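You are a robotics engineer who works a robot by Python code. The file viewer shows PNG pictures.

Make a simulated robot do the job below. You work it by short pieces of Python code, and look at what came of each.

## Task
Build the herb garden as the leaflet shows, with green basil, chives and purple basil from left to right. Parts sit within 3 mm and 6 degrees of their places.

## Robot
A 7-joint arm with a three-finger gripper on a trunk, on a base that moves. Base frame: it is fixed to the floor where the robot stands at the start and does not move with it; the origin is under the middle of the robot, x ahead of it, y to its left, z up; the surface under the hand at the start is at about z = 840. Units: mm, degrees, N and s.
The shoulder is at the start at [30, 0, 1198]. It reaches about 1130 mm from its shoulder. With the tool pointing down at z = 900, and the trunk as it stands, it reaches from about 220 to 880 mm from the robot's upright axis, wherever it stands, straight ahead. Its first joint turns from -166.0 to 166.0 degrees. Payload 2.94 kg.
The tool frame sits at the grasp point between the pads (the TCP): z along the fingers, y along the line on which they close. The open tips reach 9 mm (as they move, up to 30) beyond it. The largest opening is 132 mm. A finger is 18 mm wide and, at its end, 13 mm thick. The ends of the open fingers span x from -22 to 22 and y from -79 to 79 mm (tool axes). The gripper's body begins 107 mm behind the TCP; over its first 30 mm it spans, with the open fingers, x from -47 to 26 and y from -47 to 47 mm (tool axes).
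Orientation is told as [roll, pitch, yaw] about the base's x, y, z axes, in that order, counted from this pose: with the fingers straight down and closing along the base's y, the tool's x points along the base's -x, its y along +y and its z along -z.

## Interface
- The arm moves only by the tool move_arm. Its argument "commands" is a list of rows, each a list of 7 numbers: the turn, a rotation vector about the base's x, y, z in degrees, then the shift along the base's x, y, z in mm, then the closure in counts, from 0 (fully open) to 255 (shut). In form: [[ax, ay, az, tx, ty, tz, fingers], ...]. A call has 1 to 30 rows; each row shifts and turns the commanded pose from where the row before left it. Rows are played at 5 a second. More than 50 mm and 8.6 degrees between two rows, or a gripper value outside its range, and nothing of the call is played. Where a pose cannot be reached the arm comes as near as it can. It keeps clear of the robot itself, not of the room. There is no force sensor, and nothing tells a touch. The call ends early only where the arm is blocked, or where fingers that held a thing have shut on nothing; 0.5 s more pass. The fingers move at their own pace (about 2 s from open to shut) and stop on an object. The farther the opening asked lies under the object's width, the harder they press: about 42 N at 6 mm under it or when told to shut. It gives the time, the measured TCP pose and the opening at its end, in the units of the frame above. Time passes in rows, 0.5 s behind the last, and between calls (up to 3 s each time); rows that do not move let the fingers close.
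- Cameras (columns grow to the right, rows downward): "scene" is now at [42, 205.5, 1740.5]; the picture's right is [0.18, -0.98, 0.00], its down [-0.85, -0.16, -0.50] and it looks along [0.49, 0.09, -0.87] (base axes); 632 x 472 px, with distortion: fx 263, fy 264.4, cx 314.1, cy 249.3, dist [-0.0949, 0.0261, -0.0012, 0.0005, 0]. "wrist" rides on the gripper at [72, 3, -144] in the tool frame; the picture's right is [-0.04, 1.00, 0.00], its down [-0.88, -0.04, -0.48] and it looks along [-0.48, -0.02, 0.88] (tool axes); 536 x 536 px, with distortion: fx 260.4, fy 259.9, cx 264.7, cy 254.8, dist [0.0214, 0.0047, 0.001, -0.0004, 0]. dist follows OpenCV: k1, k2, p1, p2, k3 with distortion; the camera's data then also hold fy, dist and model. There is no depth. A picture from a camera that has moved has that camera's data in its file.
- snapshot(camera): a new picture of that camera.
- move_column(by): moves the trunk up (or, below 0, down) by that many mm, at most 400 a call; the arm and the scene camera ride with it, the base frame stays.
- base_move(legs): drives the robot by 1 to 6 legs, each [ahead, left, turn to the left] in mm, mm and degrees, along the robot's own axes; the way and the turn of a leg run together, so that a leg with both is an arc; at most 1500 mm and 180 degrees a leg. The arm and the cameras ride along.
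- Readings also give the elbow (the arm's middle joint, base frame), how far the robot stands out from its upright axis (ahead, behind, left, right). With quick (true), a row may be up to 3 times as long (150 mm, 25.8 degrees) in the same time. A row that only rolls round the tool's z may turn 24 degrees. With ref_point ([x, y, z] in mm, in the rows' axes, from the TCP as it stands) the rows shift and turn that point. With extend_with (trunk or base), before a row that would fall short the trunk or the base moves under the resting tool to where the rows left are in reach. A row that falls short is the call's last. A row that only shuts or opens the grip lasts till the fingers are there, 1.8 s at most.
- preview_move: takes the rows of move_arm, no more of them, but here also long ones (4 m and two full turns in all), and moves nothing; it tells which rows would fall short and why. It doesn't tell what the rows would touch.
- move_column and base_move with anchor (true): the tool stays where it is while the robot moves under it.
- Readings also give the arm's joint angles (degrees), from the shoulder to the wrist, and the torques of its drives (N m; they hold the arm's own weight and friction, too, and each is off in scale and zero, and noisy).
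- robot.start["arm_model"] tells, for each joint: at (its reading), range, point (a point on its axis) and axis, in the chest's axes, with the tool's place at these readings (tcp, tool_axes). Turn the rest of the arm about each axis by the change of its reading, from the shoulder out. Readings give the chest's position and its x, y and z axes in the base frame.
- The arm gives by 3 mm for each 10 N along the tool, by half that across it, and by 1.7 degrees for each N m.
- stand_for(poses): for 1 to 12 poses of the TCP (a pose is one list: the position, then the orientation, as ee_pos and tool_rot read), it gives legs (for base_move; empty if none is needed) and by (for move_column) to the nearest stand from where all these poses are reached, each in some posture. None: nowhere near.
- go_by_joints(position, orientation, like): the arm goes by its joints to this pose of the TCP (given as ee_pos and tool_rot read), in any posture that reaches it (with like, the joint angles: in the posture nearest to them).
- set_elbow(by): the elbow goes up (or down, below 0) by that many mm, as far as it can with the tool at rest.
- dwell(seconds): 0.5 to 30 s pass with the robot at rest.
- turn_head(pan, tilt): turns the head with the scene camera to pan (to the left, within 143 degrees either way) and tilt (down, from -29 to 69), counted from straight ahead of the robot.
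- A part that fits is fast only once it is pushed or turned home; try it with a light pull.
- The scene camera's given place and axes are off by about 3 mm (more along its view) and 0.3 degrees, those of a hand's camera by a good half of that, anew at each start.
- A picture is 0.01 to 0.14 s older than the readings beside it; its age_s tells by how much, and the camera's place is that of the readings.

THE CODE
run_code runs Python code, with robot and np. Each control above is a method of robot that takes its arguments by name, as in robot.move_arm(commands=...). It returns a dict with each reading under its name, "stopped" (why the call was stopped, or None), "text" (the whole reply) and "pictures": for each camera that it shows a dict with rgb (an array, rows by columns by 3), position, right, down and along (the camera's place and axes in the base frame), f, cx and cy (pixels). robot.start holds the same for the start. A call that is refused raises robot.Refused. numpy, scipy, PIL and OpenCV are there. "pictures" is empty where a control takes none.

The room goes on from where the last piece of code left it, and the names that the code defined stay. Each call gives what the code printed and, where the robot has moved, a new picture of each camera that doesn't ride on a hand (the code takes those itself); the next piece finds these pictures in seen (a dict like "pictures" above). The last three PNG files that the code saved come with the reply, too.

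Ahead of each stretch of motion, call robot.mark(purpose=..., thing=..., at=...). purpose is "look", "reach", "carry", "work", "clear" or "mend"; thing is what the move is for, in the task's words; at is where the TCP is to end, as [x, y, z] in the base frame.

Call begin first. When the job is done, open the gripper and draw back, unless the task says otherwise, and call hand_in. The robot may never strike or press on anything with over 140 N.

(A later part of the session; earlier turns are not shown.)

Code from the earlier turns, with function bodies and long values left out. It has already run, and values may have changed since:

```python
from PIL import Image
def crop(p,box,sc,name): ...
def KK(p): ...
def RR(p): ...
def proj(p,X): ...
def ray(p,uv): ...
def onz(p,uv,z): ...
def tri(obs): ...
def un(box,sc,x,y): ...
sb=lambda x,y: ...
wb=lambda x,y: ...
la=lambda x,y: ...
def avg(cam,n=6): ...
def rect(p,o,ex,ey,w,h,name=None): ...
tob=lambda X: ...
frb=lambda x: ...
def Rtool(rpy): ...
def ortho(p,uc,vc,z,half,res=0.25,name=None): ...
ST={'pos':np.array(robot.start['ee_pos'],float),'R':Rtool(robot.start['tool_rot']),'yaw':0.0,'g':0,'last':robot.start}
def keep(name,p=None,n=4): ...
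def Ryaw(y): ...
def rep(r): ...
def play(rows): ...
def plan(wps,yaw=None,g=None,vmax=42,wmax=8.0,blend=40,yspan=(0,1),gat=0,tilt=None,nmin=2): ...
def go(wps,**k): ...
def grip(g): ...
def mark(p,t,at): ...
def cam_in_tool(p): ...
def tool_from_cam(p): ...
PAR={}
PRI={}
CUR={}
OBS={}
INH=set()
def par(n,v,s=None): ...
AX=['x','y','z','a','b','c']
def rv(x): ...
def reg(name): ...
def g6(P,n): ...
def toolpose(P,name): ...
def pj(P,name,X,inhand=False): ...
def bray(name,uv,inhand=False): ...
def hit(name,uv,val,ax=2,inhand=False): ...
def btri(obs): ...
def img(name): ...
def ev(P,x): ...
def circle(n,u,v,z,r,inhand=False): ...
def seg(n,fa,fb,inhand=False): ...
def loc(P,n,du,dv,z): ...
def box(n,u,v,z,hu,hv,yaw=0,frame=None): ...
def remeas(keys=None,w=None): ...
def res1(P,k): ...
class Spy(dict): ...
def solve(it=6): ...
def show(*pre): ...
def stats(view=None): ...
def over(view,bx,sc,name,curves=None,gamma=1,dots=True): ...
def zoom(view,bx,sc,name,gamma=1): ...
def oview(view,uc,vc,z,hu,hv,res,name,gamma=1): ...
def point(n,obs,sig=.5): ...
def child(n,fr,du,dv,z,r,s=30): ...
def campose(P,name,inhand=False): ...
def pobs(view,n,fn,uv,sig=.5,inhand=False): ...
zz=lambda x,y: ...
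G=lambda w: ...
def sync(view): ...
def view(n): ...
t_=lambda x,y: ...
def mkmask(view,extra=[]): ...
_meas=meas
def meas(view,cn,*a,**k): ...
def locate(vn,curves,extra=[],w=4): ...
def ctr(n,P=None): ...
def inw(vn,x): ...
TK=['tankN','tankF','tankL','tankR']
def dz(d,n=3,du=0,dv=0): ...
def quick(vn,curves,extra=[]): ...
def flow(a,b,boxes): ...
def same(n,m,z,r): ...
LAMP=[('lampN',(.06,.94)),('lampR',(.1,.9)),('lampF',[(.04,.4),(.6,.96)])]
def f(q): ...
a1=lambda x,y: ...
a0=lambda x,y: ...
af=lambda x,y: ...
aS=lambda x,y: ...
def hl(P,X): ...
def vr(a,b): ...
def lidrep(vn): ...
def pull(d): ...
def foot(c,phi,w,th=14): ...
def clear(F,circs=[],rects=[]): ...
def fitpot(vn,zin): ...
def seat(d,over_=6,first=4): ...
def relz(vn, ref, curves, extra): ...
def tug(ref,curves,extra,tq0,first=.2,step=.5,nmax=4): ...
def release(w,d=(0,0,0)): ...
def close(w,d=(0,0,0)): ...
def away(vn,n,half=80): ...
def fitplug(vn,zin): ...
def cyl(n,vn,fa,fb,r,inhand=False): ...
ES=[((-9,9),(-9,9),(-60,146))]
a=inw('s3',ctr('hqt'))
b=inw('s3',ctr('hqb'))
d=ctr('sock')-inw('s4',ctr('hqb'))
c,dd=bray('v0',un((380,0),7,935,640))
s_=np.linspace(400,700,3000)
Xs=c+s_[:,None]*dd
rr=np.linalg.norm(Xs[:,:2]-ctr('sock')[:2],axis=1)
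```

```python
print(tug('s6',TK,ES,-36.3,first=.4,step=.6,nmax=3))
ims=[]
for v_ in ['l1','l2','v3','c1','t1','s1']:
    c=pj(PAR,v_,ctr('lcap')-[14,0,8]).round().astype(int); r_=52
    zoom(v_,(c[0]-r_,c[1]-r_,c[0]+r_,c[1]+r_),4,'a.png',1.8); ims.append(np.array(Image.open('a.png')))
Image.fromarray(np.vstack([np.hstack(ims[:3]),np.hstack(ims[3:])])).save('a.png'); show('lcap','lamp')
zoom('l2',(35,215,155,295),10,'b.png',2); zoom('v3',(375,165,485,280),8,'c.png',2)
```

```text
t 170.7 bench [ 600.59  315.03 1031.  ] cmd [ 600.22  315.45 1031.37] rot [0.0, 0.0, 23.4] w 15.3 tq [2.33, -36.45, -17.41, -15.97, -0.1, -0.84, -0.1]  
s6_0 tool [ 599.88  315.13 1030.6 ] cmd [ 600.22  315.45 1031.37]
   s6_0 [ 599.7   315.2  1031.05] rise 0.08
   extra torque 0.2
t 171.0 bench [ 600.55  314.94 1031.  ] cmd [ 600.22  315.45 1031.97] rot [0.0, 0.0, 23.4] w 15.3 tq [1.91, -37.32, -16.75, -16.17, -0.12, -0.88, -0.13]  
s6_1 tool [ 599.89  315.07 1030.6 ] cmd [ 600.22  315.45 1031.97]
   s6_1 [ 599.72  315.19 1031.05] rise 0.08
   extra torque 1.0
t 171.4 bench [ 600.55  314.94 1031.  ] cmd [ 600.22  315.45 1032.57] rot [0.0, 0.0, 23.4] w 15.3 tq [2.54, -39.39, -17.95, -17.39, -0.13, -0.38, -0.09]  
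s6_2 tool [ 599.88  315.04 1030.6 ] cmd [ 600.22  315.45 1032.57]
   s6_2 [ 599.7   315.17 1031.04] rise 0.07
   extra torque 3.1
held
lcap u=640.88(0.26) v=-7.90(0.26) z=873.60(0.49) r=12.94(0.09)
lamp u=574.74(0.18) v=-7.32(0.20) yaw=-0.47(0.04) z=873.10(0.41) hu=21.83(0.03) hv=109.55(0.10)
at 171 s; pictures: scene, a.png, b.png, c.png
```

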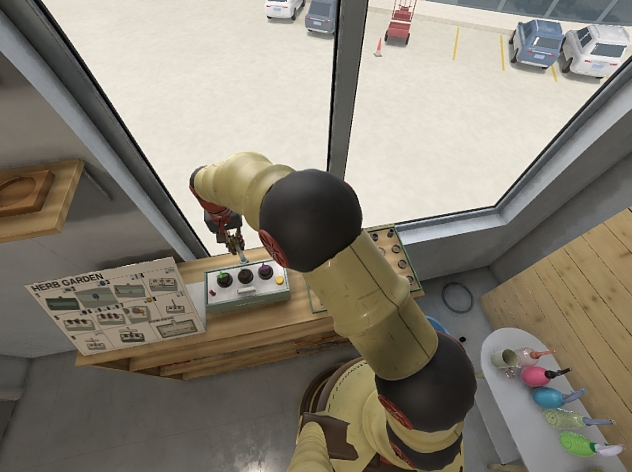

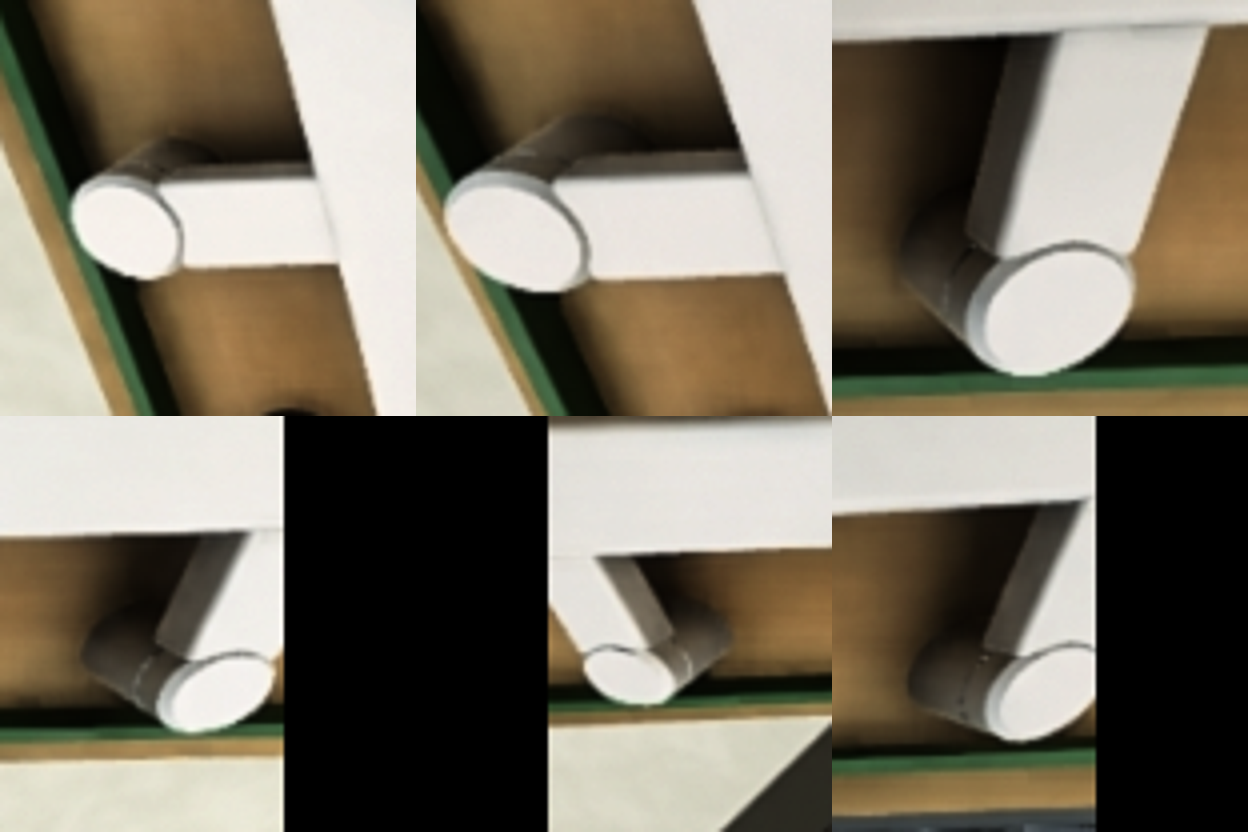

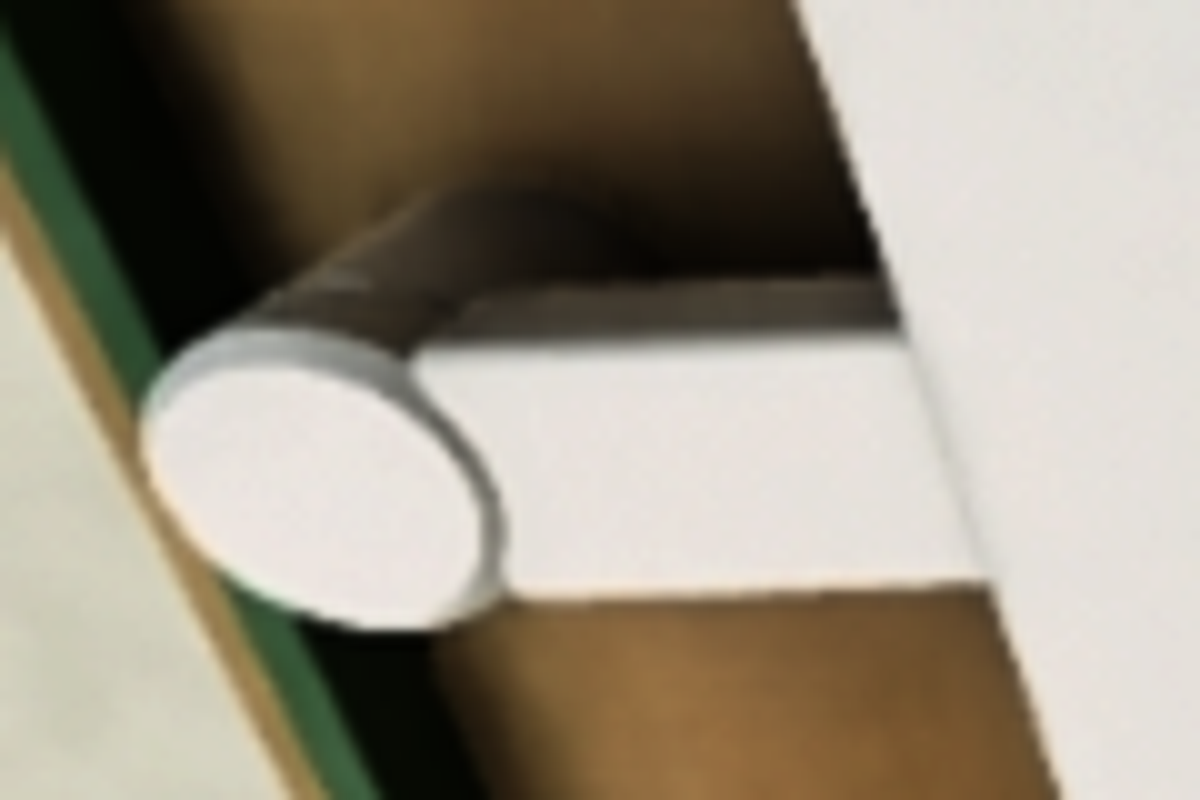

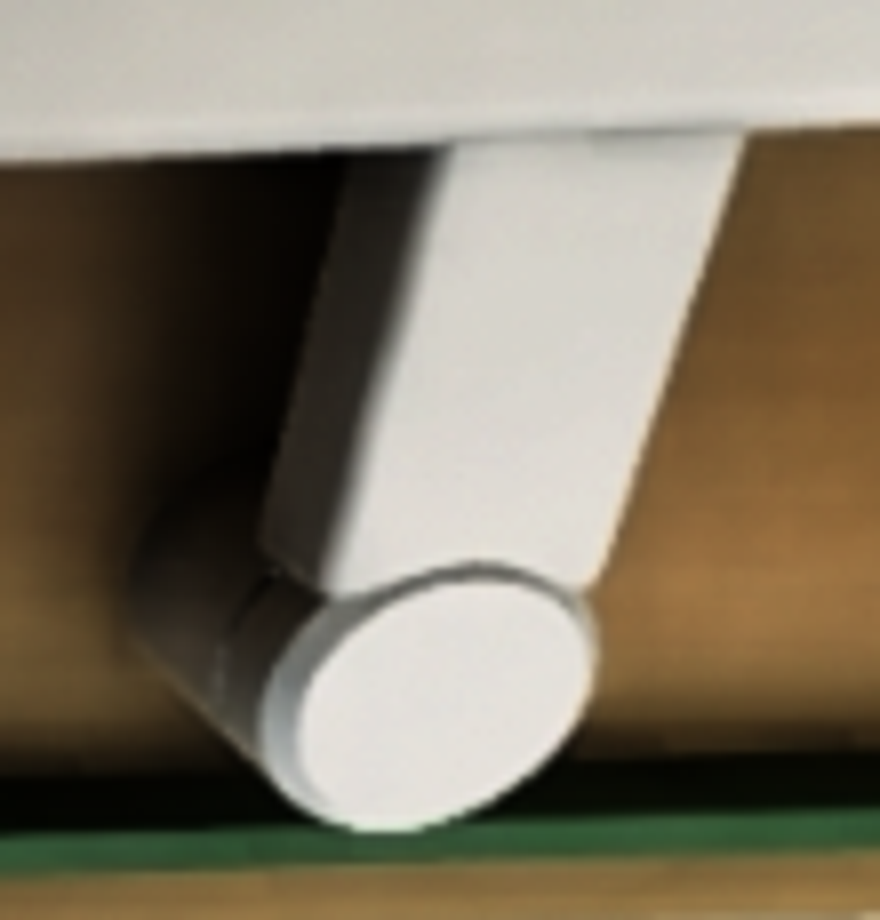

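```python
mark('clear','pole',[548,315.4,1036])
release(40,(0,0,-1.4)); view('s7')
mark('reach','lamp',[622.5,-7.5,886])
go([[547,315.4,1038],[560,200,1030],[622.5,-7.5,965],[622.5,-7.5,915]],blend=[14,50,25],yaw=24.3,yspan=(.3,.9))
view('m1')
locate('s7',TK+[('tabF',vr(100,480))],[((-10,10),(-9,9),(-60,110))])
circle('PT',600.5,315.6,(1089.1,.4),'ptp.r'); _meas('s7','PT',(100,260),w=3); solve(); show('PT'); print(ctr('sock'))
locate('m1',LAMP+[('lampL',(.1,.9)),('lcap',(-100,100)),('tabF',vr(-200,200)),('fhb',(70,210)),('phb',(50,190))])
over('m1',(0,0,536,400),2.3,'a.png'); over('s7',(200,170,340,340),5,'b.png',['PT','sock'])
```

```text
t 172.5 bench [ 599.99  315.4  1031.4 ] cmd [ 600.22  315.45 1031.17] rot [0.0, 0.0, 23.4] w 39.7 tq [0.68, -35.85, -15.34, -14.03, -0.14, -0.12, -0.08]  
s7 tool [ 600.32  314.74 1031.28] cmd [ 600.22  315.45 1031.17]
t 175.6 bench [620.24  -8.96 915.3 ] cmd [622.5  -7.5 915. ] rot [0.1, 0.1, 24.5] w 39.7 tq [1.85, -32.6, -15.17, -11.29, -0.06, 0.07, -0.09]  
m1 tool [620.59  -8.06 915.5 ] cmd [622.5  -7.5 915. ]
s7/tankF n59 0.10; s7/tankL n57 0.10; s7/tankR n59 0.09; s7/tabF n22 0.14
s7 x=0.02(0.20) y=0.39(0.22) z=0.05(0.17) a=0.02(0.05) b=0.04(0.05) c=-0.00(0.04)
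s7 tool [ 600.34  315.13 1031.33] rpy [-0.01  0.21  0.1 ] cmd [622.5  -7.5 915. ]
PT u=600.48(0.47) v=315.37(0.29) z=1089.15(0.39)
[600.69 315.32 925.58]
m1/lampN n60 0.11; m1/lampR n23 0.10; m1/lampF n81 0.07; m1/lampL n23 0.01; m1/lcap n21 0.09; m1/tabF n18 1.21; m1/fhb n18 0.10
m1 x=0.23(0.15) y=0.53(0.19) z=0.16(0.18) a=-0.00(0.05) b=0.07(0.05) c=0.01(0.03)
m1 tool [620.82  -7.53 915.67] rpy [0.1  0.16 1.19] cmd [622.5  -7.5 915. ]
at 176 s; pictures: scene, a.png, b.png
```

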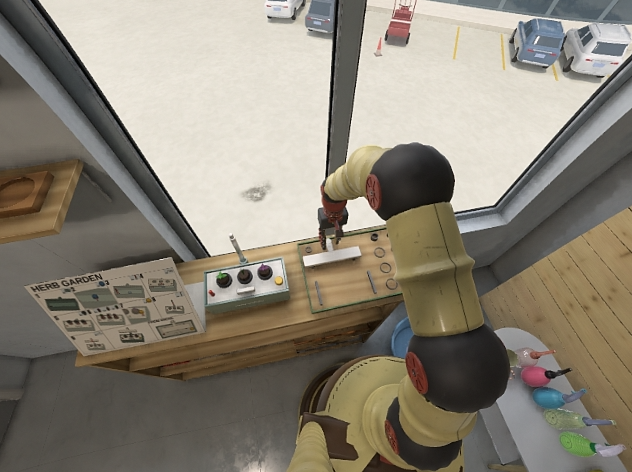

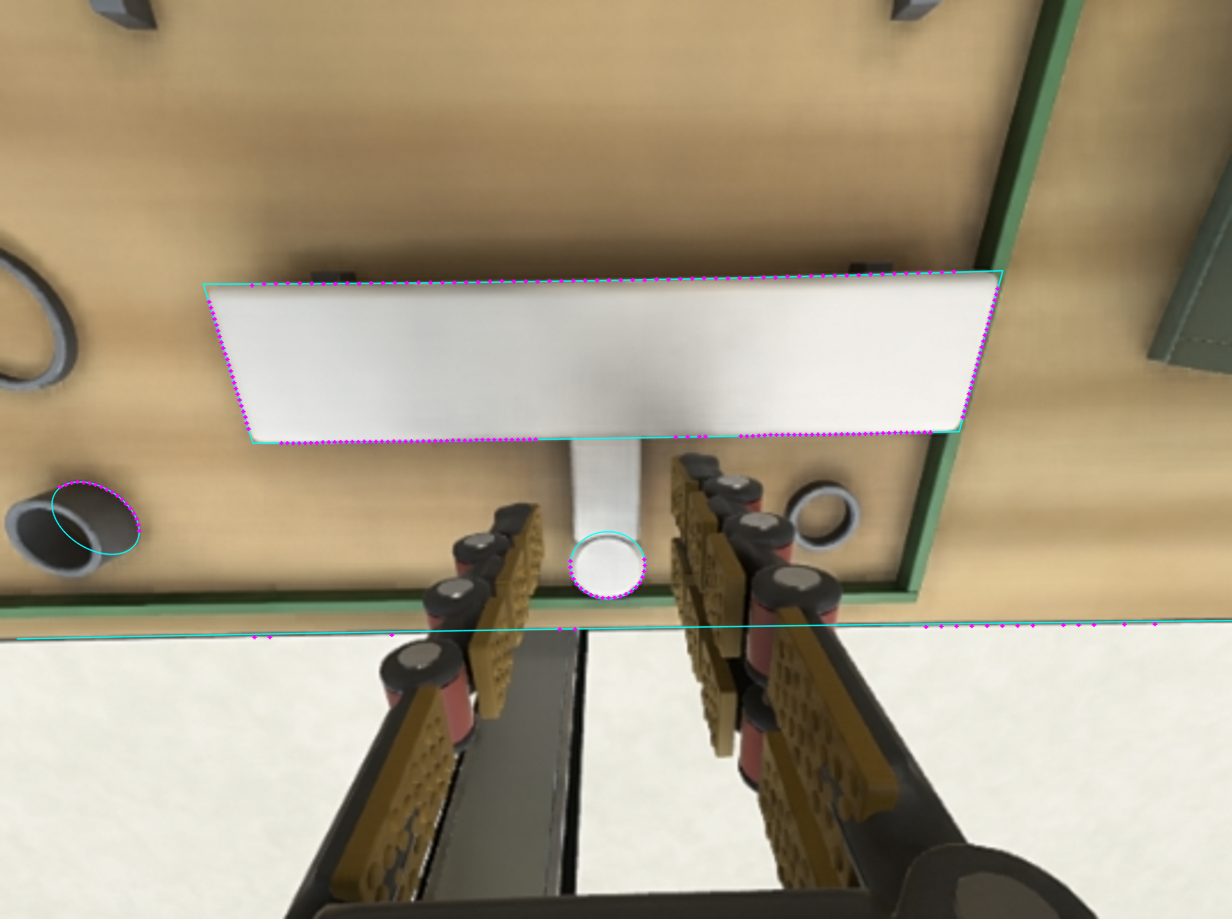

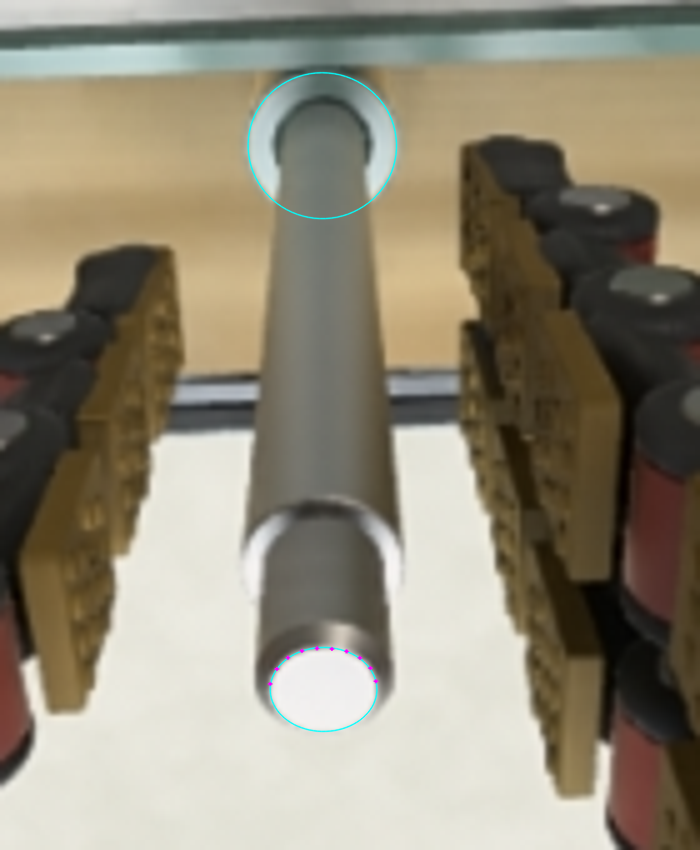

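```python
del OBS[('m1','tabF')]; solve(); sync('m1')
go([[622.5,-7.6,886]],vmax=12); close(15); view('m2'); assert 21<ST['last']['width']<28
relz('m2','m1',[('fhb',(70,210))],[]); zt=toolpose(PAR,'m2')[0][2]
# lamp in the hand: origin on the hub's axis at the height of its top edge
MM=np.diag([-1.,1,-1]); t_m=toolpose(PAR,'m2')[0]
for a_,v_,s_ in zip(AX,[t_m[0]-PAR['lcap.u'],0,zt-PAR['lcap.z'],0,0,1],[3,3,.5,1,1,3]): par('hm.'+a_,v_,s_)
def hm(P,X): d=g6(P,'hm'); return np.asarray(X,float)@MM.T@rv(d[3:]).T+d[:3]
off=PAR['lamp.u']-PAR['lcap.u']; dzl=PAR['lamp.z']-PAR['lcap.z']; hu_,hv_,rh=PAR['lamp.hu'],PAR['lamp.hv'],PAR['lcap.r']
for n,(a,b) in dict(N=((-1,1),(-1,-1)),F=((1,1),(1,-1)),L=((-1,1),(1,1)),R=((-1,-1),(1,-1))).items():
    seg('hm'+n,lambda P,a=a:hm(P,[off+a[0]*hu_,a[1]*hv_,dzl]),lambda P,a=b:hm(P,[off+a[0]*hu_,a[1]*hv_,dzl]),True)
CUR['hmh']=(lambda P,t:hm(P,np.stack([rh*np.cos(np.radians(t)),rh*np.sin(np.radians(t)),0*t],-1)),(0,360)); INH.add('hmh')
def fitlamp(vn):
    for k in [k for k in OBS if k[1].startswith('hm')]: del OBS[k]
    for w_ in (6,1.5):
        meas(vn,'hmN',(.05,.95),w=w_); meas(vn,'hmF',[(.04,.3),(.65,.96)],w=w_); meas(vn,'hmL',(.1,.9),w=w_); meas(vn,'hmR',(.1,.9),w=w_); meas(vn,'hmh',(-65,60),w=min(w_,3)); solve()
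    show('hm')
def lamprep(vn):
    o=inw(vn,hm(PAR,[0,0,0])); b=inw(vn,hm(PAR,[0,0,PAR['fhb.z']-PAR['lcap.z']])); a=inw(vn,hm(PAR,[0,100,0]))-o; c=inw(vn,hm(PAR,[100,0,0]))-o
    yaw=np.degrees(np.arctan2(-a[0],a[1])); print('hub foot',b,'yaw',yaw,'slopes',a[2],c[2],'to pole top',ctr('PT')-b); return b,yaw
fitlamp('m2'); b,yw=lamprep('m2'); t_m,R_m=toolpose(PAR,'m2'); dy=PAR['tank.yaw']-yw
tg=ctr('PT')-rv([0,0,dy])@(b-t_m); p0=tob(ST['pos']); print(tg,dy)
mark('carry','lamp',[tg[0],tg[1],tg[2]-18])
go([[p0[0],p0[1],990],[tg[0]+10,130,tg[2]+30],[tg[0],tg[1],tg[2]+30],[tg[0],tg[1],tg[2]+9]],blend=[50,50,12],yaw=ST['yaw']+dy,yspan=(.2,.8))
view('m3'); fitlamp('m3'); over('m3',(0,0,536,400),2.3,'a.png',TK+['tabN','tabF','hmN','hmF','hmL','hmR','hmh','PT'])
```

```text
sync [-1.67 -0.11  0.82] tilt [0.13 0.1  0.17]
t 176.8 bench [623.08  -7.68 888.1 ] cmd [622.5  -7.6 886. ] rot [0.1, 0.1, 24.5] w 39.7 tq [1.39, -34.46, -14.3, -10.62, -0.05, -0.07, -0.17]  
t 178.7 bench [623.47  -7.52 888.2 ] cmd [622.5  -7.6 886. ] rot [0.1, 0.0, 24.5] w 23.3 tq [1.79, -30.97, -14.79, -11.34, -0.18, 0.22, 0.04]  
m2 tool [623.44  -7.98 887.6 ] cmd [622.5  -7.6 886. ]
   m2 [623.49  -7.59 887.21] rise -28.61
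hm x=-17.56(0.16) y=-1.53(0.18) z=13.23(0.30) a=0.02(0.11) b=-0.03(0.11) c=2.67(0.05)
hub foot [641.    -8.71 847.88] yaw -1.5064876570448986 slopes 0.1215805755330166 -0.15220027067368846 to pole top [-40.62 324.08 241.27]
[ 582.85  316.17 1128.48] 1.0384133454984321
t 182.2 bench [ 584.    312.92 1138.2 ] cmd [ 582.85  316.17 1137.48] rot [0.2, 0.2, 25.4] w 23.3 tq [0.17, -32.52, -15.33, -16.09, -0.13, 0.21, -0.04]  
m3 tool [ 584.15  313.34 1137.97] cmd [ 582.85  316.17 1137.48]
hm x=-17.61(0.16) y=-1.71(0.20) z=13.37(0.30) a=-0.15(0.13) b=0.11(0.14) c=2.64(0.05)
at 182 s; pictures: scene, a.png
```

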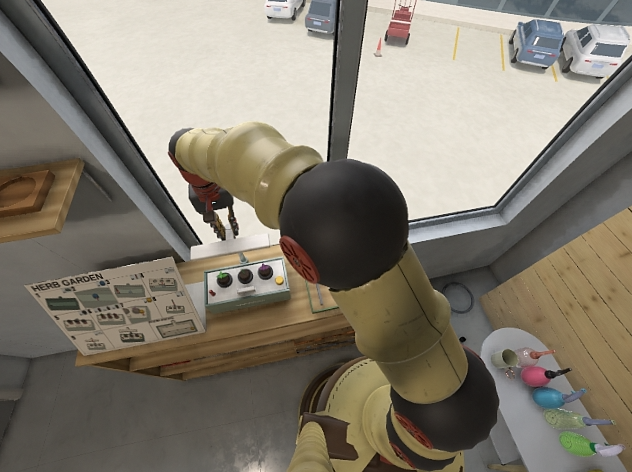

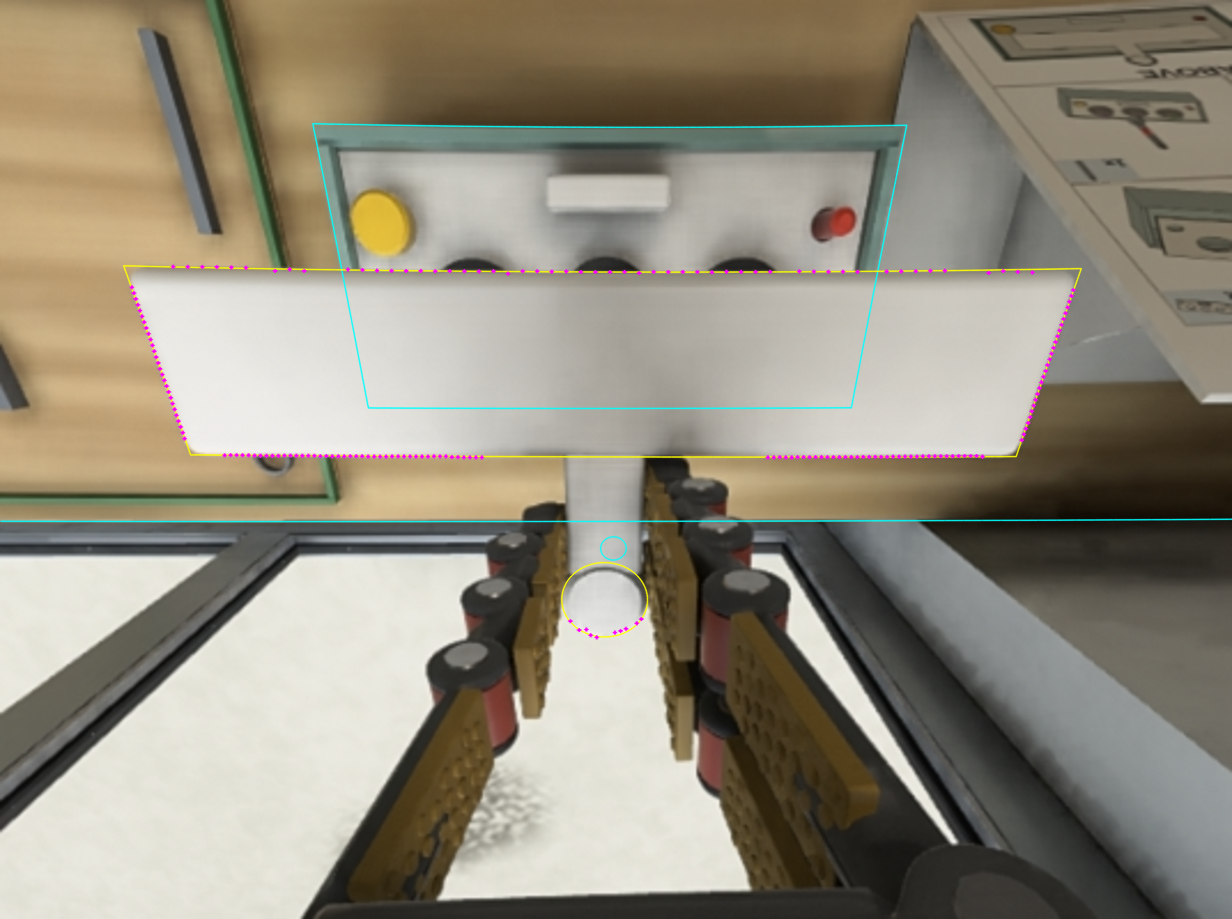

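```python
del OBS[('m3','hmh')]
EM=[((22,72),(-115,115),(10,20)),((-32,26),(-15,15),(10,20))]
MC=['tankN',('tankL',(.08,.42)),('tankR',(.08,.42)),('tabF',vr(0,450))]
locate('m3',MC,EM); show('hm'); b,yw=lamprep('m3'); d=ctr('PT')-b
sync('m3'); dz(d[2]+3.5,2,d[0]*.9,d[1]*.85); view('m4'); relz('m4','m3',MC,EM); b,yw=lamprep('m4')
```

```text
m3/hmN n54 0.10; m3/hmF n81 0.10; m3/hmL n27 0.01; m3/hmR n27 0.01; m3/tankN n60 0.10; m3/tankL n14 0.21; m3/tabF n31 0.09
m3 x=-0.17(0.27) y=0.26(0.33) z=0.61(0.37) a=0.01(0.05) b=-0.01(0.05) c=-0.01(0.04)
m3 tool [ 583.99  313.59 1138.58] rpy [0.18 0.19 2.08] cmd [ 582.85  316.17 1137.48]
hm x=-17.63(0.16) y=-1.35(0.31) z=13.22(0.34) a=0.15(0.23) b=-0.09(0.23) c=2.68(0.06)
hub foot [ 601.56  312.93 1099.25] yaw -0.5996585365580465 slopes 0.044852886347825915 -0.17778210959045282 to pole top [ -1.19   2.42 -10.1 ]
sync [ 1.14 -2.58  1.1 ] tilt [0.18 0.19 0.04]
t 183.1 bench [ 584.55  316.71 1130.1 ] cmd [ 582.92  315.65 1131.97] rot [0.1, 0.2, 25.4] w 23.3 tq [1.75, -34.14, -15.49, -15.66, 0.02, -0.07, -0.16]  
m4 tool [ 584.09  317.01 1129.6 ] cmd [ 582.92  315.65 1131.97]
   m4 [ 584.22  316.77 1129.24] rise -9.34
hub foot [ 601.75  316.06 1089.89] yaw -0.6171430504742875 slopes -0.07372500526253134 -0.28709790138213975 to pole top [-1.38 -0.71 -0.75]
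at 183 s; pictures: scene
```

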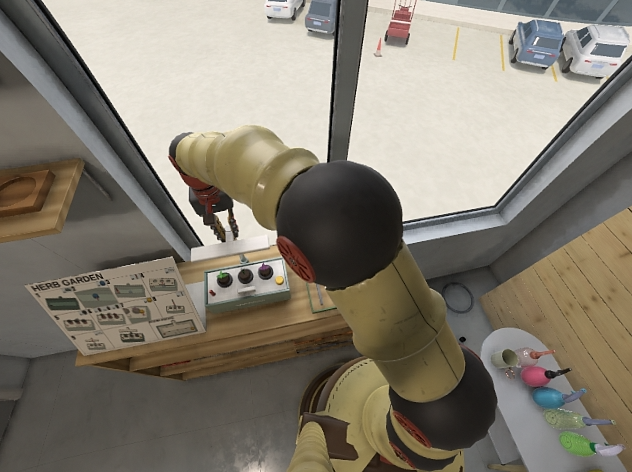

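```python
sync('m4'); dz(0,1,-1.15,-.5); view('m5'); relz('m5','m4',MC,EM); b,yw=lamprep('m5')
```

```text
sync [ 1.3   1.12 -2.74] tilt [0.11 0.26 0.03]
t 183.6 bench [ 581.87  316.56 1131.3 ] cmd [ 583.07  316.27 1129.24] rot [0.1, 0.1, 25.4] w 23.3 tq [1.15, -33.04, -16.2, -16.41, -0.08, 0.2, -0.1]  
m5 tool [ 582.27  316.77 1130.43] cmd [ 583.07  316.27 1129.24]
   m5 [ 582.33  316.94 1130.52] rise 1.28
hub foot [ 599.93  316.24 1091.21] yaw -0.5538563176830745 slopes -0.08757844393448977 -0.09863308539570426 to pole top [ 0.44 -0.89 -2.06]
at 184 s; pictures: scene
```

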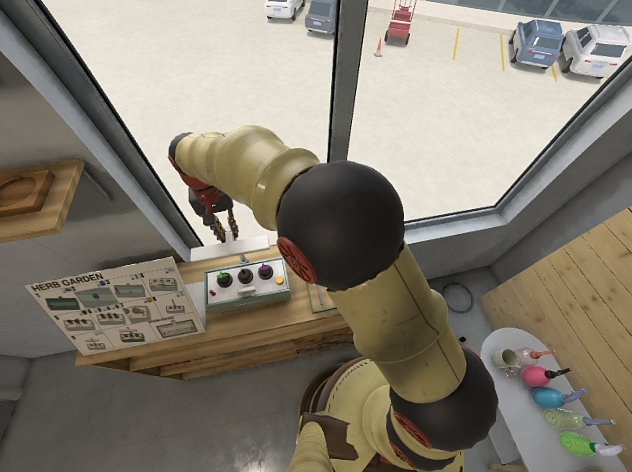

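```python
sync('m5'); mark('work','lamp',[582.6,316.2,1110.5])
play([[0,0,.1]+list(frb([.2,-.65,-1.5]))+[ST['g']]]+[[0,0,0,0,0,z,ST['g']] for z in (-3,-4)])
view('m6'); r_=relz('m6','m5',MC,EM); b,yw=lamprep('m6')
assert r_<-6.3
play([[0,0,0,0,0,z,ST['g']] for z in (-6,-6,-5,-3)])
view('m7'); r_=relz('m7','m5',MC,EM); fitlamp('m7'); b,yw=lamprep('m7')
over('m7',(0,0,536,400),2.3,'a.png',TK+['tabF','hmN','hmF','hmL','hmR','hmh','PT'])
```

```text
sync [-0.74  0.67  1.28] tilt [0.1  0.15 0.09]
t 184.5 bench [ 582.13  316.67 1122.2 ] cmd [ 582.53  316.29 1122.02] rot [0.1, 0.3, 25.4] w 23.3 tq [1.9, -33.45, -16.38, -15.98, -0.17, -0.39, -0.03]  
m6 tool [ 582.14  316.42 1121.43] cmd [ 582.53  316.29 1122.02]
   m6 [ 583.14  316.22 1121.4 ] rise -9.12
hub foot [ 600.66  315.5  1082.05] yaw -0.5709789701345993 slopes -0.1346469814379816 -0.31142584867461665 to pole top [-0.29 -0.15  7.09]
t 185.4 bench [ 582.55  317.14 1112.2 ] cmd [ 582.53  316.29 1102.02] rot [0.0, 0.0, 25.4] w 23.3 tq [1.95, -21.55, -10.59, -10.3, -0.06, -1.67, -0.2]  
m7 tool [ 582.53  317.28 1111.92] cmd [ 582.53  316.29 1102.02]
   m7 [ 582.75  316.74 1111.11] rise -19.41
hm x=-17.62(0.16) y=-1.58(0.19) z=13.71(0.31) a=-0.02(0.12) b=0.56(0.16) c=2.68(0.05)
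hub foot [ 600.07  315.8  1071.32] yaw -0.5943428610844663 slopes -0.011850525862200811 -1.1854163533898827 to pole top [ 0.49 -0.44 17.83]
at 185 s; pictures: scene, a.png
```

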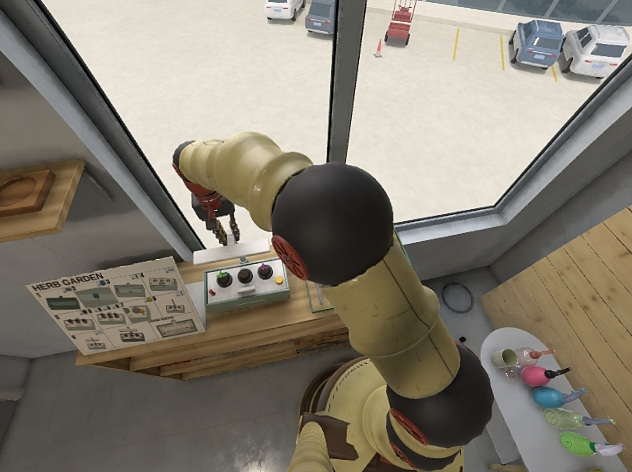

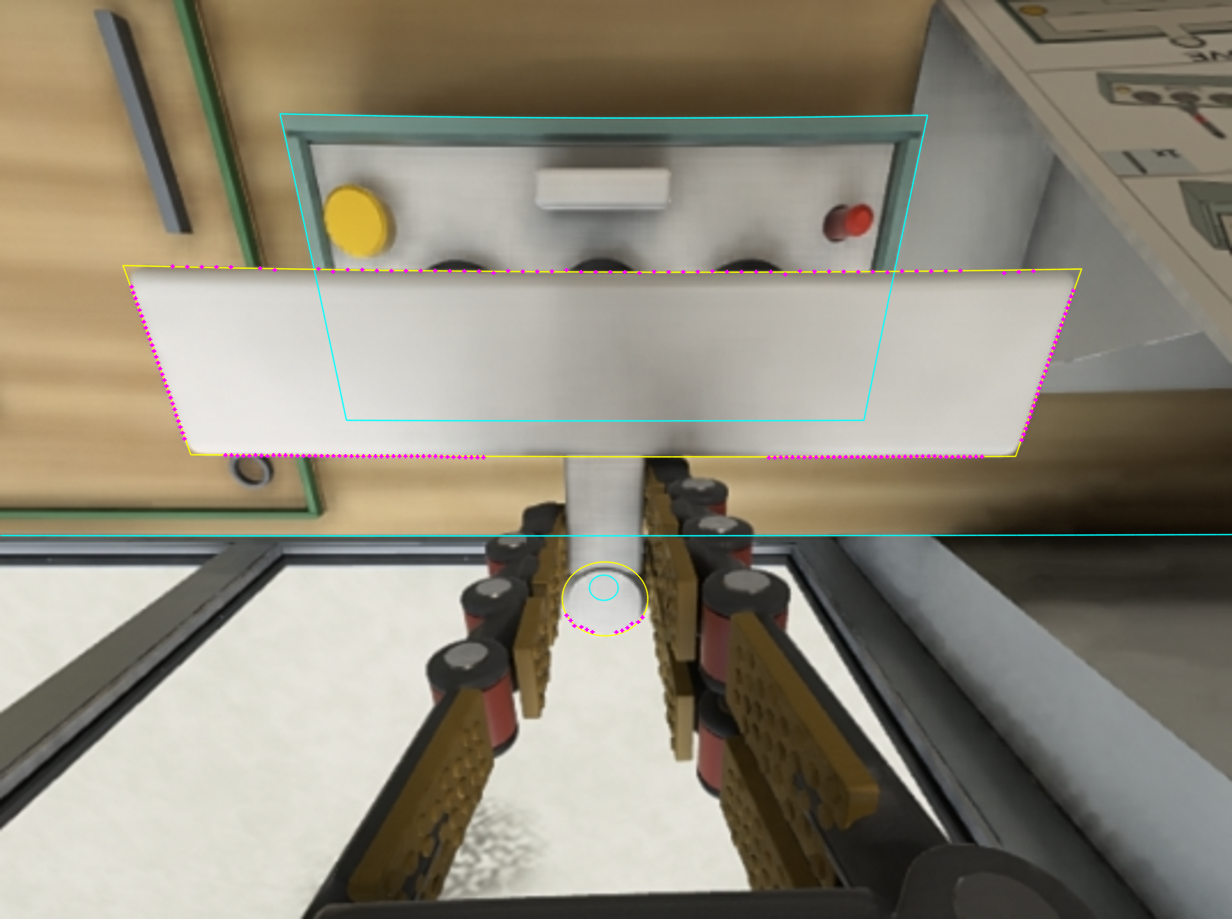

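```python
relz('m7','m5',MC,EM)
print(tug('m7',MC,EM,-33.6,first=.2,step=.6,nmax=3))
```

```text
m7 [ 582.74  316.73 1111.11] rise -19.41
t 186.3 bench [ 582.74  317.06 1112.3 ] cmd [ 582.53  316.29 1111.31] rot [0.1, 0.1, 25.4] w 23.3 tq [1.95, -32.34, -15.8, -16.21, -0.18, -1.22, -0.23]  
m7_0 tool [ 582.97  317.23 1112.01] cmd [ 582.53  316.29 1111.31]
   m7_0 [ 582.82  316.34 1111.32] rise 0.21
   extra torque -1.3
t 187.1 bench [ 582.38  316.99 1112.2 ] cmd [ 582.53  316.29 1111.91] rot [0.1, 0.0, 25.4] w 23.3 tq [-0.49, -35.04, -16.77, -16.12, -0.04, 0.0, 0.03]  
m7_1 tool [ 582.62  317.19 1111.91] cmd [ 582.53  316.29 1111.91]
   m7_1 [ 582.46  316.36 1111.3 ] rise 0.19
   extra torque 1.4
t 187.4 bench [ 582.29  317.03 1112.2 ] cmd [ 582.53  316.29 1112.51] rot [0.1, 0.0, 25.4] w 23.3 tq [-0.88, -36.54, -16.59, -17.54, 0.01, 0.51, -0.12]  
m7_2 tool [ 582.2   316.55 1111.48] cmd [ 582.53  316.29 1112.51]
   m7_2 [ 582.35  316.38 1111.2 ] rise 0.09
   extra torque 2.9
held
at 187 s; pictures: scene
```

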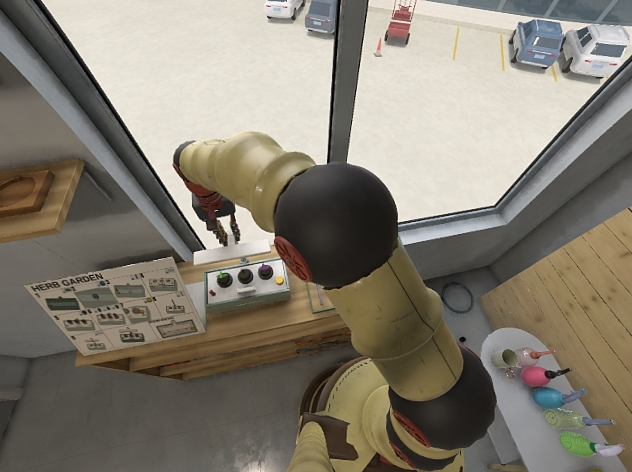

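```python
mark('clear','lamp',[490,300,1200])
release(50,(0,0,-1.3))
go([[582.7,316.3,1185],[490,300,1200]],blend=30,g=0,gat=.3,vmax=32)
view('z1')
for k in [k for k in OBS if k[1].startswith('hm')]: del OBS[k]
locate('z1',['tankN',('tankL',(.08,.75)),('tankR',(.08,.75)),('tabN',vr(100,480))])
box('LP',534.3,315.9,1097.5,21.83,109.55,-.5); PRI['LP.hu']=(21.83,.05); PRI['LP.hv']=(109.55,.1)
for w_ in (4,1.5):
    for c in 'NFLR': meas('z1','LP'+c,(.08,.92),w=w_)
    solve()
show('LP','tank','L')
circle('K',493.4,204,935.4,'capc.r'); circle('Kb','K.u','K.v',lambda P:P['K.z']-14.35,'capc.r')
for n,m in [('FL','bL'),('FM','bM'),('FR','bR')]:
    c=ctr(m); circle(n,c[0],c[1],933,'pot1.r'); circle(n+'b',n+'.u',n+'.v',lambda P,n=n:P[n+'.z']-12,'pot1.r'); circle(n+'p',n+'.u',n+'.v',945.3,'chv.r')
for v_ in ['z1','s3','s7']:
    a,b=away(v_,'K',70); meas(v_,'K',(a,b),w=2); meas(v_,'Kb',(a+180,b+180),w=2)
    for n in ['FL','FM','FR']:
        if v_!='z1' and n=='FM': meas(v_,n,w=2); continue
        a,b=away(v_,n,60); meas(v_,n+'b',(a+180,b+180),w=2); meas(v_,n,[(a-35,a),(b,b+35)],w=2)
solve()
for n,du,dv in [('K',-26,-112),('FL',14,70),('FM',14,0),('FR',14,-70),('PT',80.3,0)]: print(n,ctr(n),'off',(ctr(n)-loc(PAR,'tank',du,dv,0))[:2])
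print('lamp off',np.array([PAR['LP.u'],PAR['LP.v']])-loc(PAR,'tank',14,0,0)[:2])
over('z1',(60,20,480,330),3,'a.png',['LPN','LPF','LPL','LPR','K','FL','FM','FR','FLp','FMp','FRp'],dots=False); zoom('S:z1',(160,200,435,330),4.5,'b.png')
```

```text
t 188.5 bench [ 582.54  317.36 1112.2 ] cmd [ 582.53  316.29 1111.21] rot [0.0, 0.1, 25.4] w 50.6 tq [0.88, -32.74, -15.88, -15.06, -0.08, -0.14, -0.01]  
t 190.6 bench [ 488.89  302.16 1201.3 ] cmd [ 490.  300. 1200.] rot [-0.2, -0.1, 25.6] w 131.4 tq [1.0, -25.26, -14.64, -16.27, 0.0, 0.04, -0.11]  
z1 tool [ 488.15  301.78 1200.6 ] cmd [ 490.  300. 1200.]
z1/tankN n60 0.09; z1/tankR n22 0.20; z1/tabN n60 0.08
z1 x=0.44(0.30) y=-3.50(0.33) z=0.81(0.48) a=-0.22(0.05) b=-0.06(0.05) c=-0.02(0.04)
z1 tool [ 488.6   298.28 1201.42] rpy [-0.37 -0.06  2.2 ] cmd [ 490.  300. 1200.]
LP u=524.86(0.59) v=315.96(30.00) yaw=-0.41(0.11) z=1114.31(1.17) hu=21.83(0.05) hv=109.55(0.10)
tank u=520.34(0.16) v=316.20(0.16) yaw=-0.47(0.03) z=925.54(0.37) hu=64.93(0.05) hv=139.97(0.10)
L u=520.33(0.20) v=315.56(0.21) yaw=179.49(0.08) z=920.98(0.38)
K [493.94 203.25 934.41] off [ 0.5  -1.15]
FL [535.36 385.29 932.75] off [ 0.46 -0.79]
FM [534.26 314.46 932.94] off [-0.08 -1.61]
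FR [534.93 245.02 932.26] off [ 1.15 -1.05]
PT [ 600.37  315.44 1089.14] off [-0.27 -0.09]
lamp off [-9.57 -0.12]
at 191 s; pictures: scene, a.png, b.png
```

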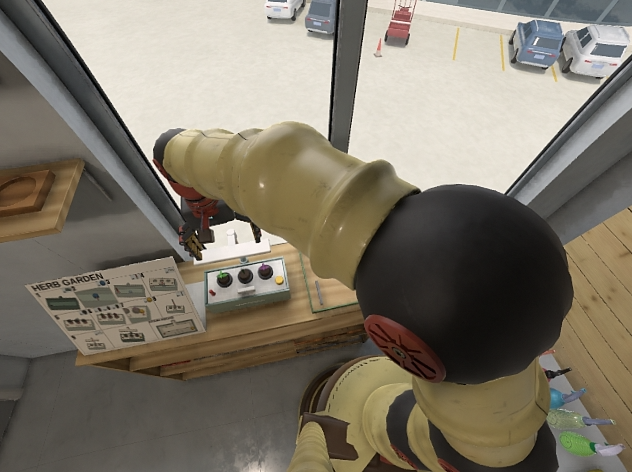

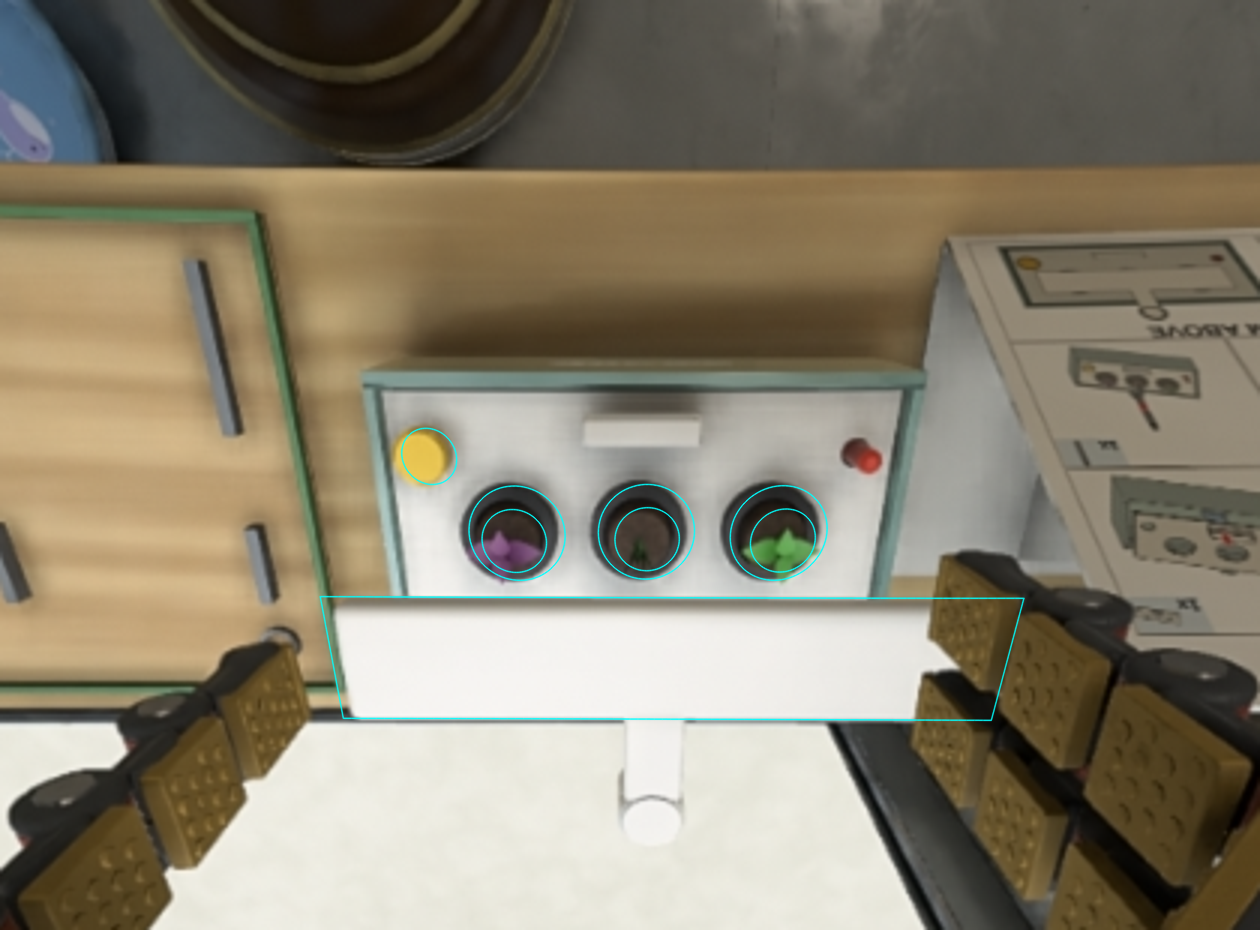

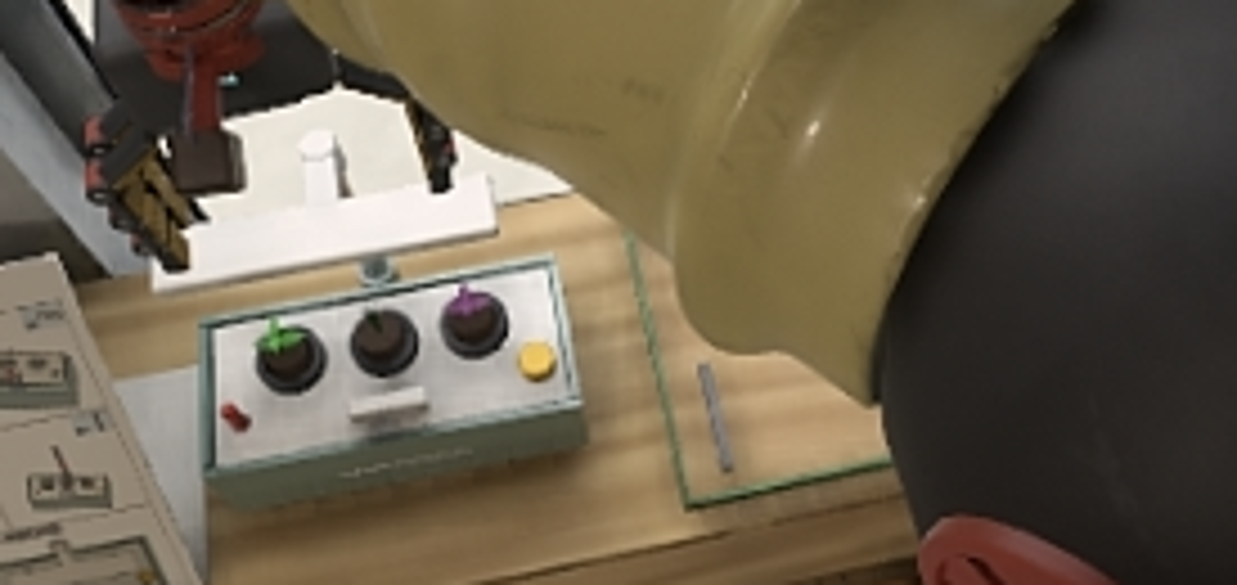

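```python
for k in [k for k in OBS if k[0]=='z1']: del OBS[k]
solve(); view('z2'); mkmask('z2')
for c,rg in [('tankN',(.06,.94)),('tankL',(.05,.45)),('tankR',(.05,.6)),('tabN',vr(100,480))]: _meas('z2',c,rg,w=1.6)
solve()
PAR.update({'LP.u':534.3,'LP.v':315.9,'LP.z':1097.5,'LP.yaw':-.5})
circle('LPh',lambda P:loc(P,'LP',-off,0,0)[0],lambda P:loc(P,'LP',-off,0,0)[1],lambda P:P['LP.z']-dzl,'lcap.r')
for w_ in (2,1.2):
    _meas('z2','LPF',[(.2,.4),(.6,.95)],w=w_); _meas('z2','LPR',(.1,.9),w=w_); _meas('z2','LPh',(-90,90),w=w_,thr=2)
    _meas('S:z2','LPR',(.1,.9),w=w_); solve()
for v_ in ['z2','s3','s7']:
    a,b=away(v_,'K',70); meas(v_,'K',(a,b),w=1.5); meas(v_,'Kb',(a+180,b+180),w=1.5)
    for n in ['FL','FM','FR']:
        if v_=='z2': a,b=away(v_,n,60); meas(v_,n+'b',(a+180,b+180),w=1.5); meas(v_,n,[(a-35,a),(b,b+35)],w=1.5)
solve(); show('z2','LP','tank','L'); stats('z2')
for n,du,dv in [('K',-26,-112),('FL',14,70),('FM',14,0),('FR',14,-70),('PT',80.3,0)]: print(n,ctr(n),'off',(ctr(n)-loc(PAR,'tank',du,dv,0))[:2])
print('lamp off',np.array([PAR['LP.u'],PAR['LP.v']])-loc(PAR,'tank',14,0,0)[:2])
over('z2',(130,90,440,320),4,'a.png',['LPN','LPF','LPL','LPR','LPh','K','FL','FM','FR','FLp','FMp','FRp']+TK,dots=False)
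over('s7',(70,20,450,200),3.3,'b.png',['K','FL','FM','FR','FLp','FMp','FRp'],.55,dots=False)
```

```text
z2 tool [ 488.15  301.78 1200.6 ] cmd [ 490.  300. 1200.]
z2 x=0.44(0.28) y=-0.19(0.28) z=-0.32(0.26) a=-0.01(0.05) b=-0.05(0.05) c=-0.02(0.04)
LP u=533.55(0.44) v=316.47(0.29) yaw=-0.45(0.12) z=1097.50(0.71) hu=21.83(0.05) hv=109.54(0.10)
tank u=520.32(0.16) v=316.10(0.16) yaw=-0.46(0.03) z=925.35(0.36) hu=64.97(0.05) hv=140.06(0.09)
L u=520.27(0.20) v=315.42(0.21) yaw=179.51(0.08) z=920.90(0.38)
z2/tankN n60 0.08; z2/tankL n14 0.05; z2/tankR n19 0.12; z2/tabN n60 0.07; z2/LPF n44 0.01; z2/LPR n12 0.10; z2/LPh n9 0.14; z2/K n8 0.26; z2/Kb n9 0.06; z2/FLb n13 0.08; z2/FL n8 0.07; z2/FMb n13 0.05; z2/FM n8 0.03; z2/FRb n13 0.17; z2/FR n8 0.06
K [494.02 203.34 934.88] off [ 0.59 -0.97]
FL [535.34 385.22 932.87] off [ 0.46 -0.77]
FM [534.25 314.41 933.15] off [-0.06 -1.58]
FR [534.95 244.99 932.61] off [ 1.19 -1.  ]
PT [ 600.43  315.37 1089.15] off [-0.18 -0.09]
lamp off [-0.77  0.47]
at 191 s; pictures: a.png, b.png
```

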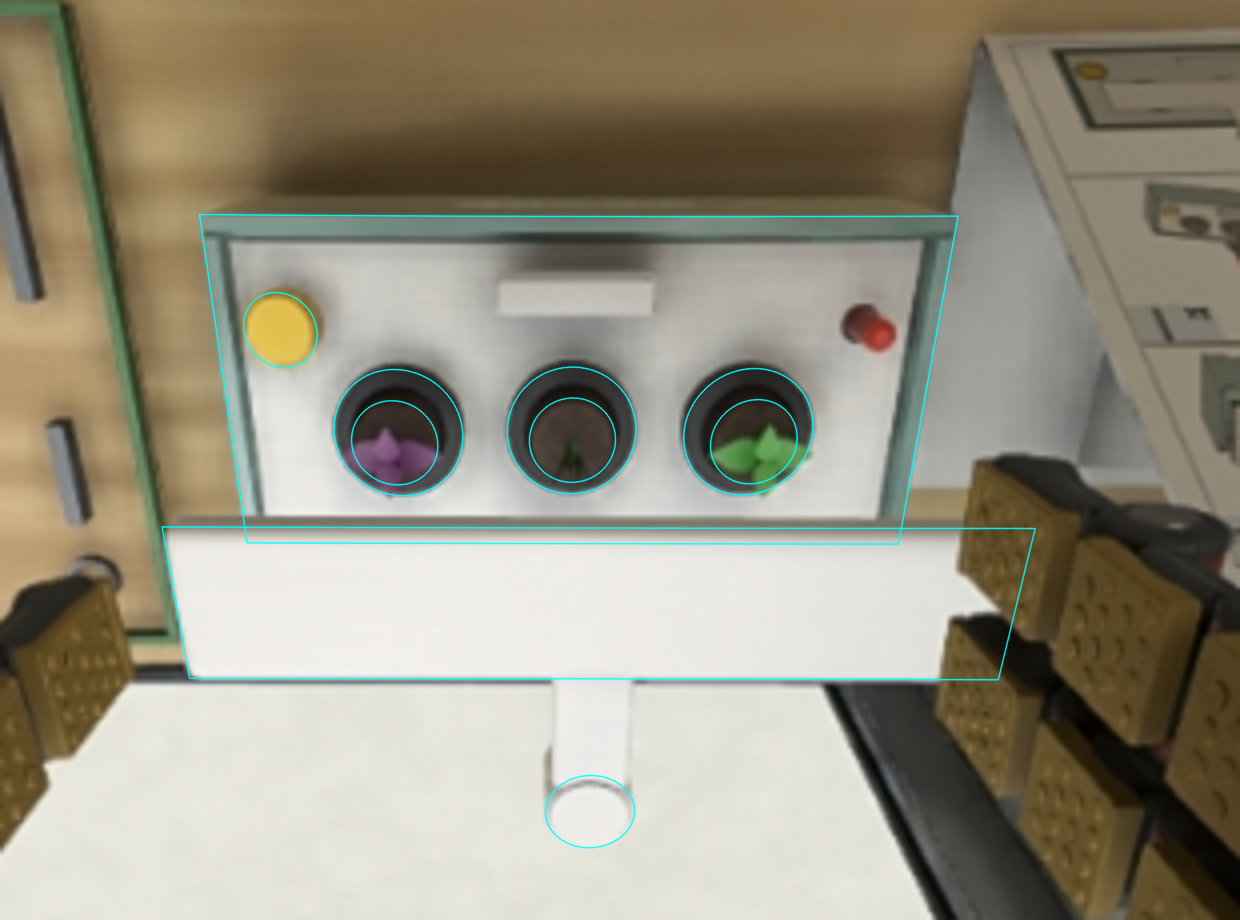

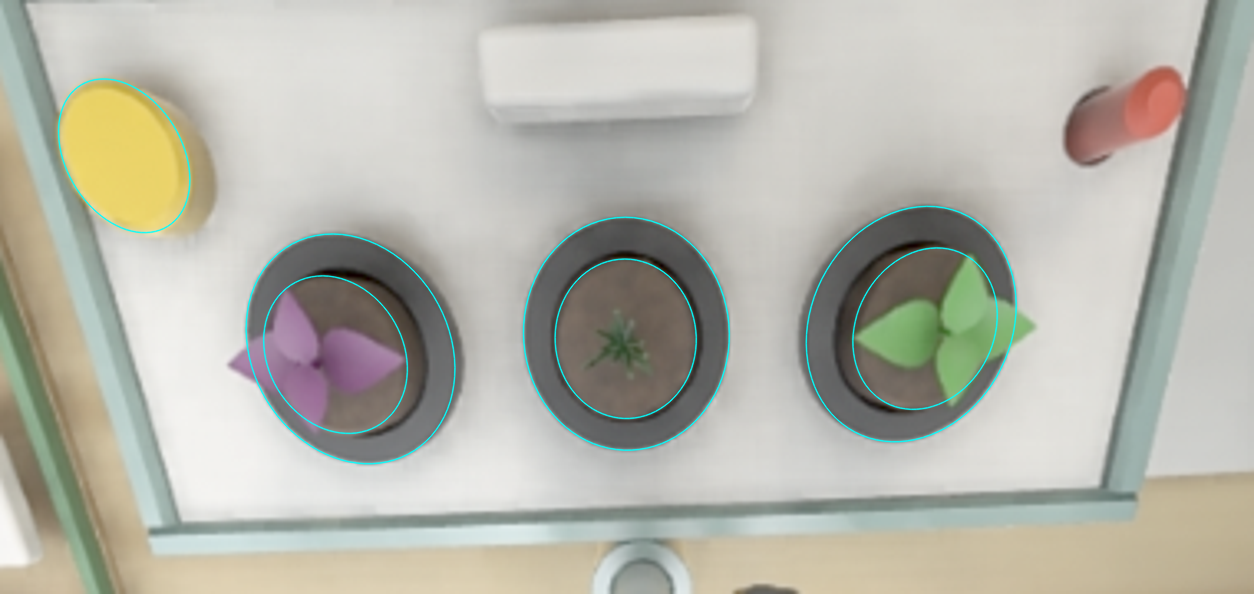

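Request:
hand_in()

```text
Handed in.
```

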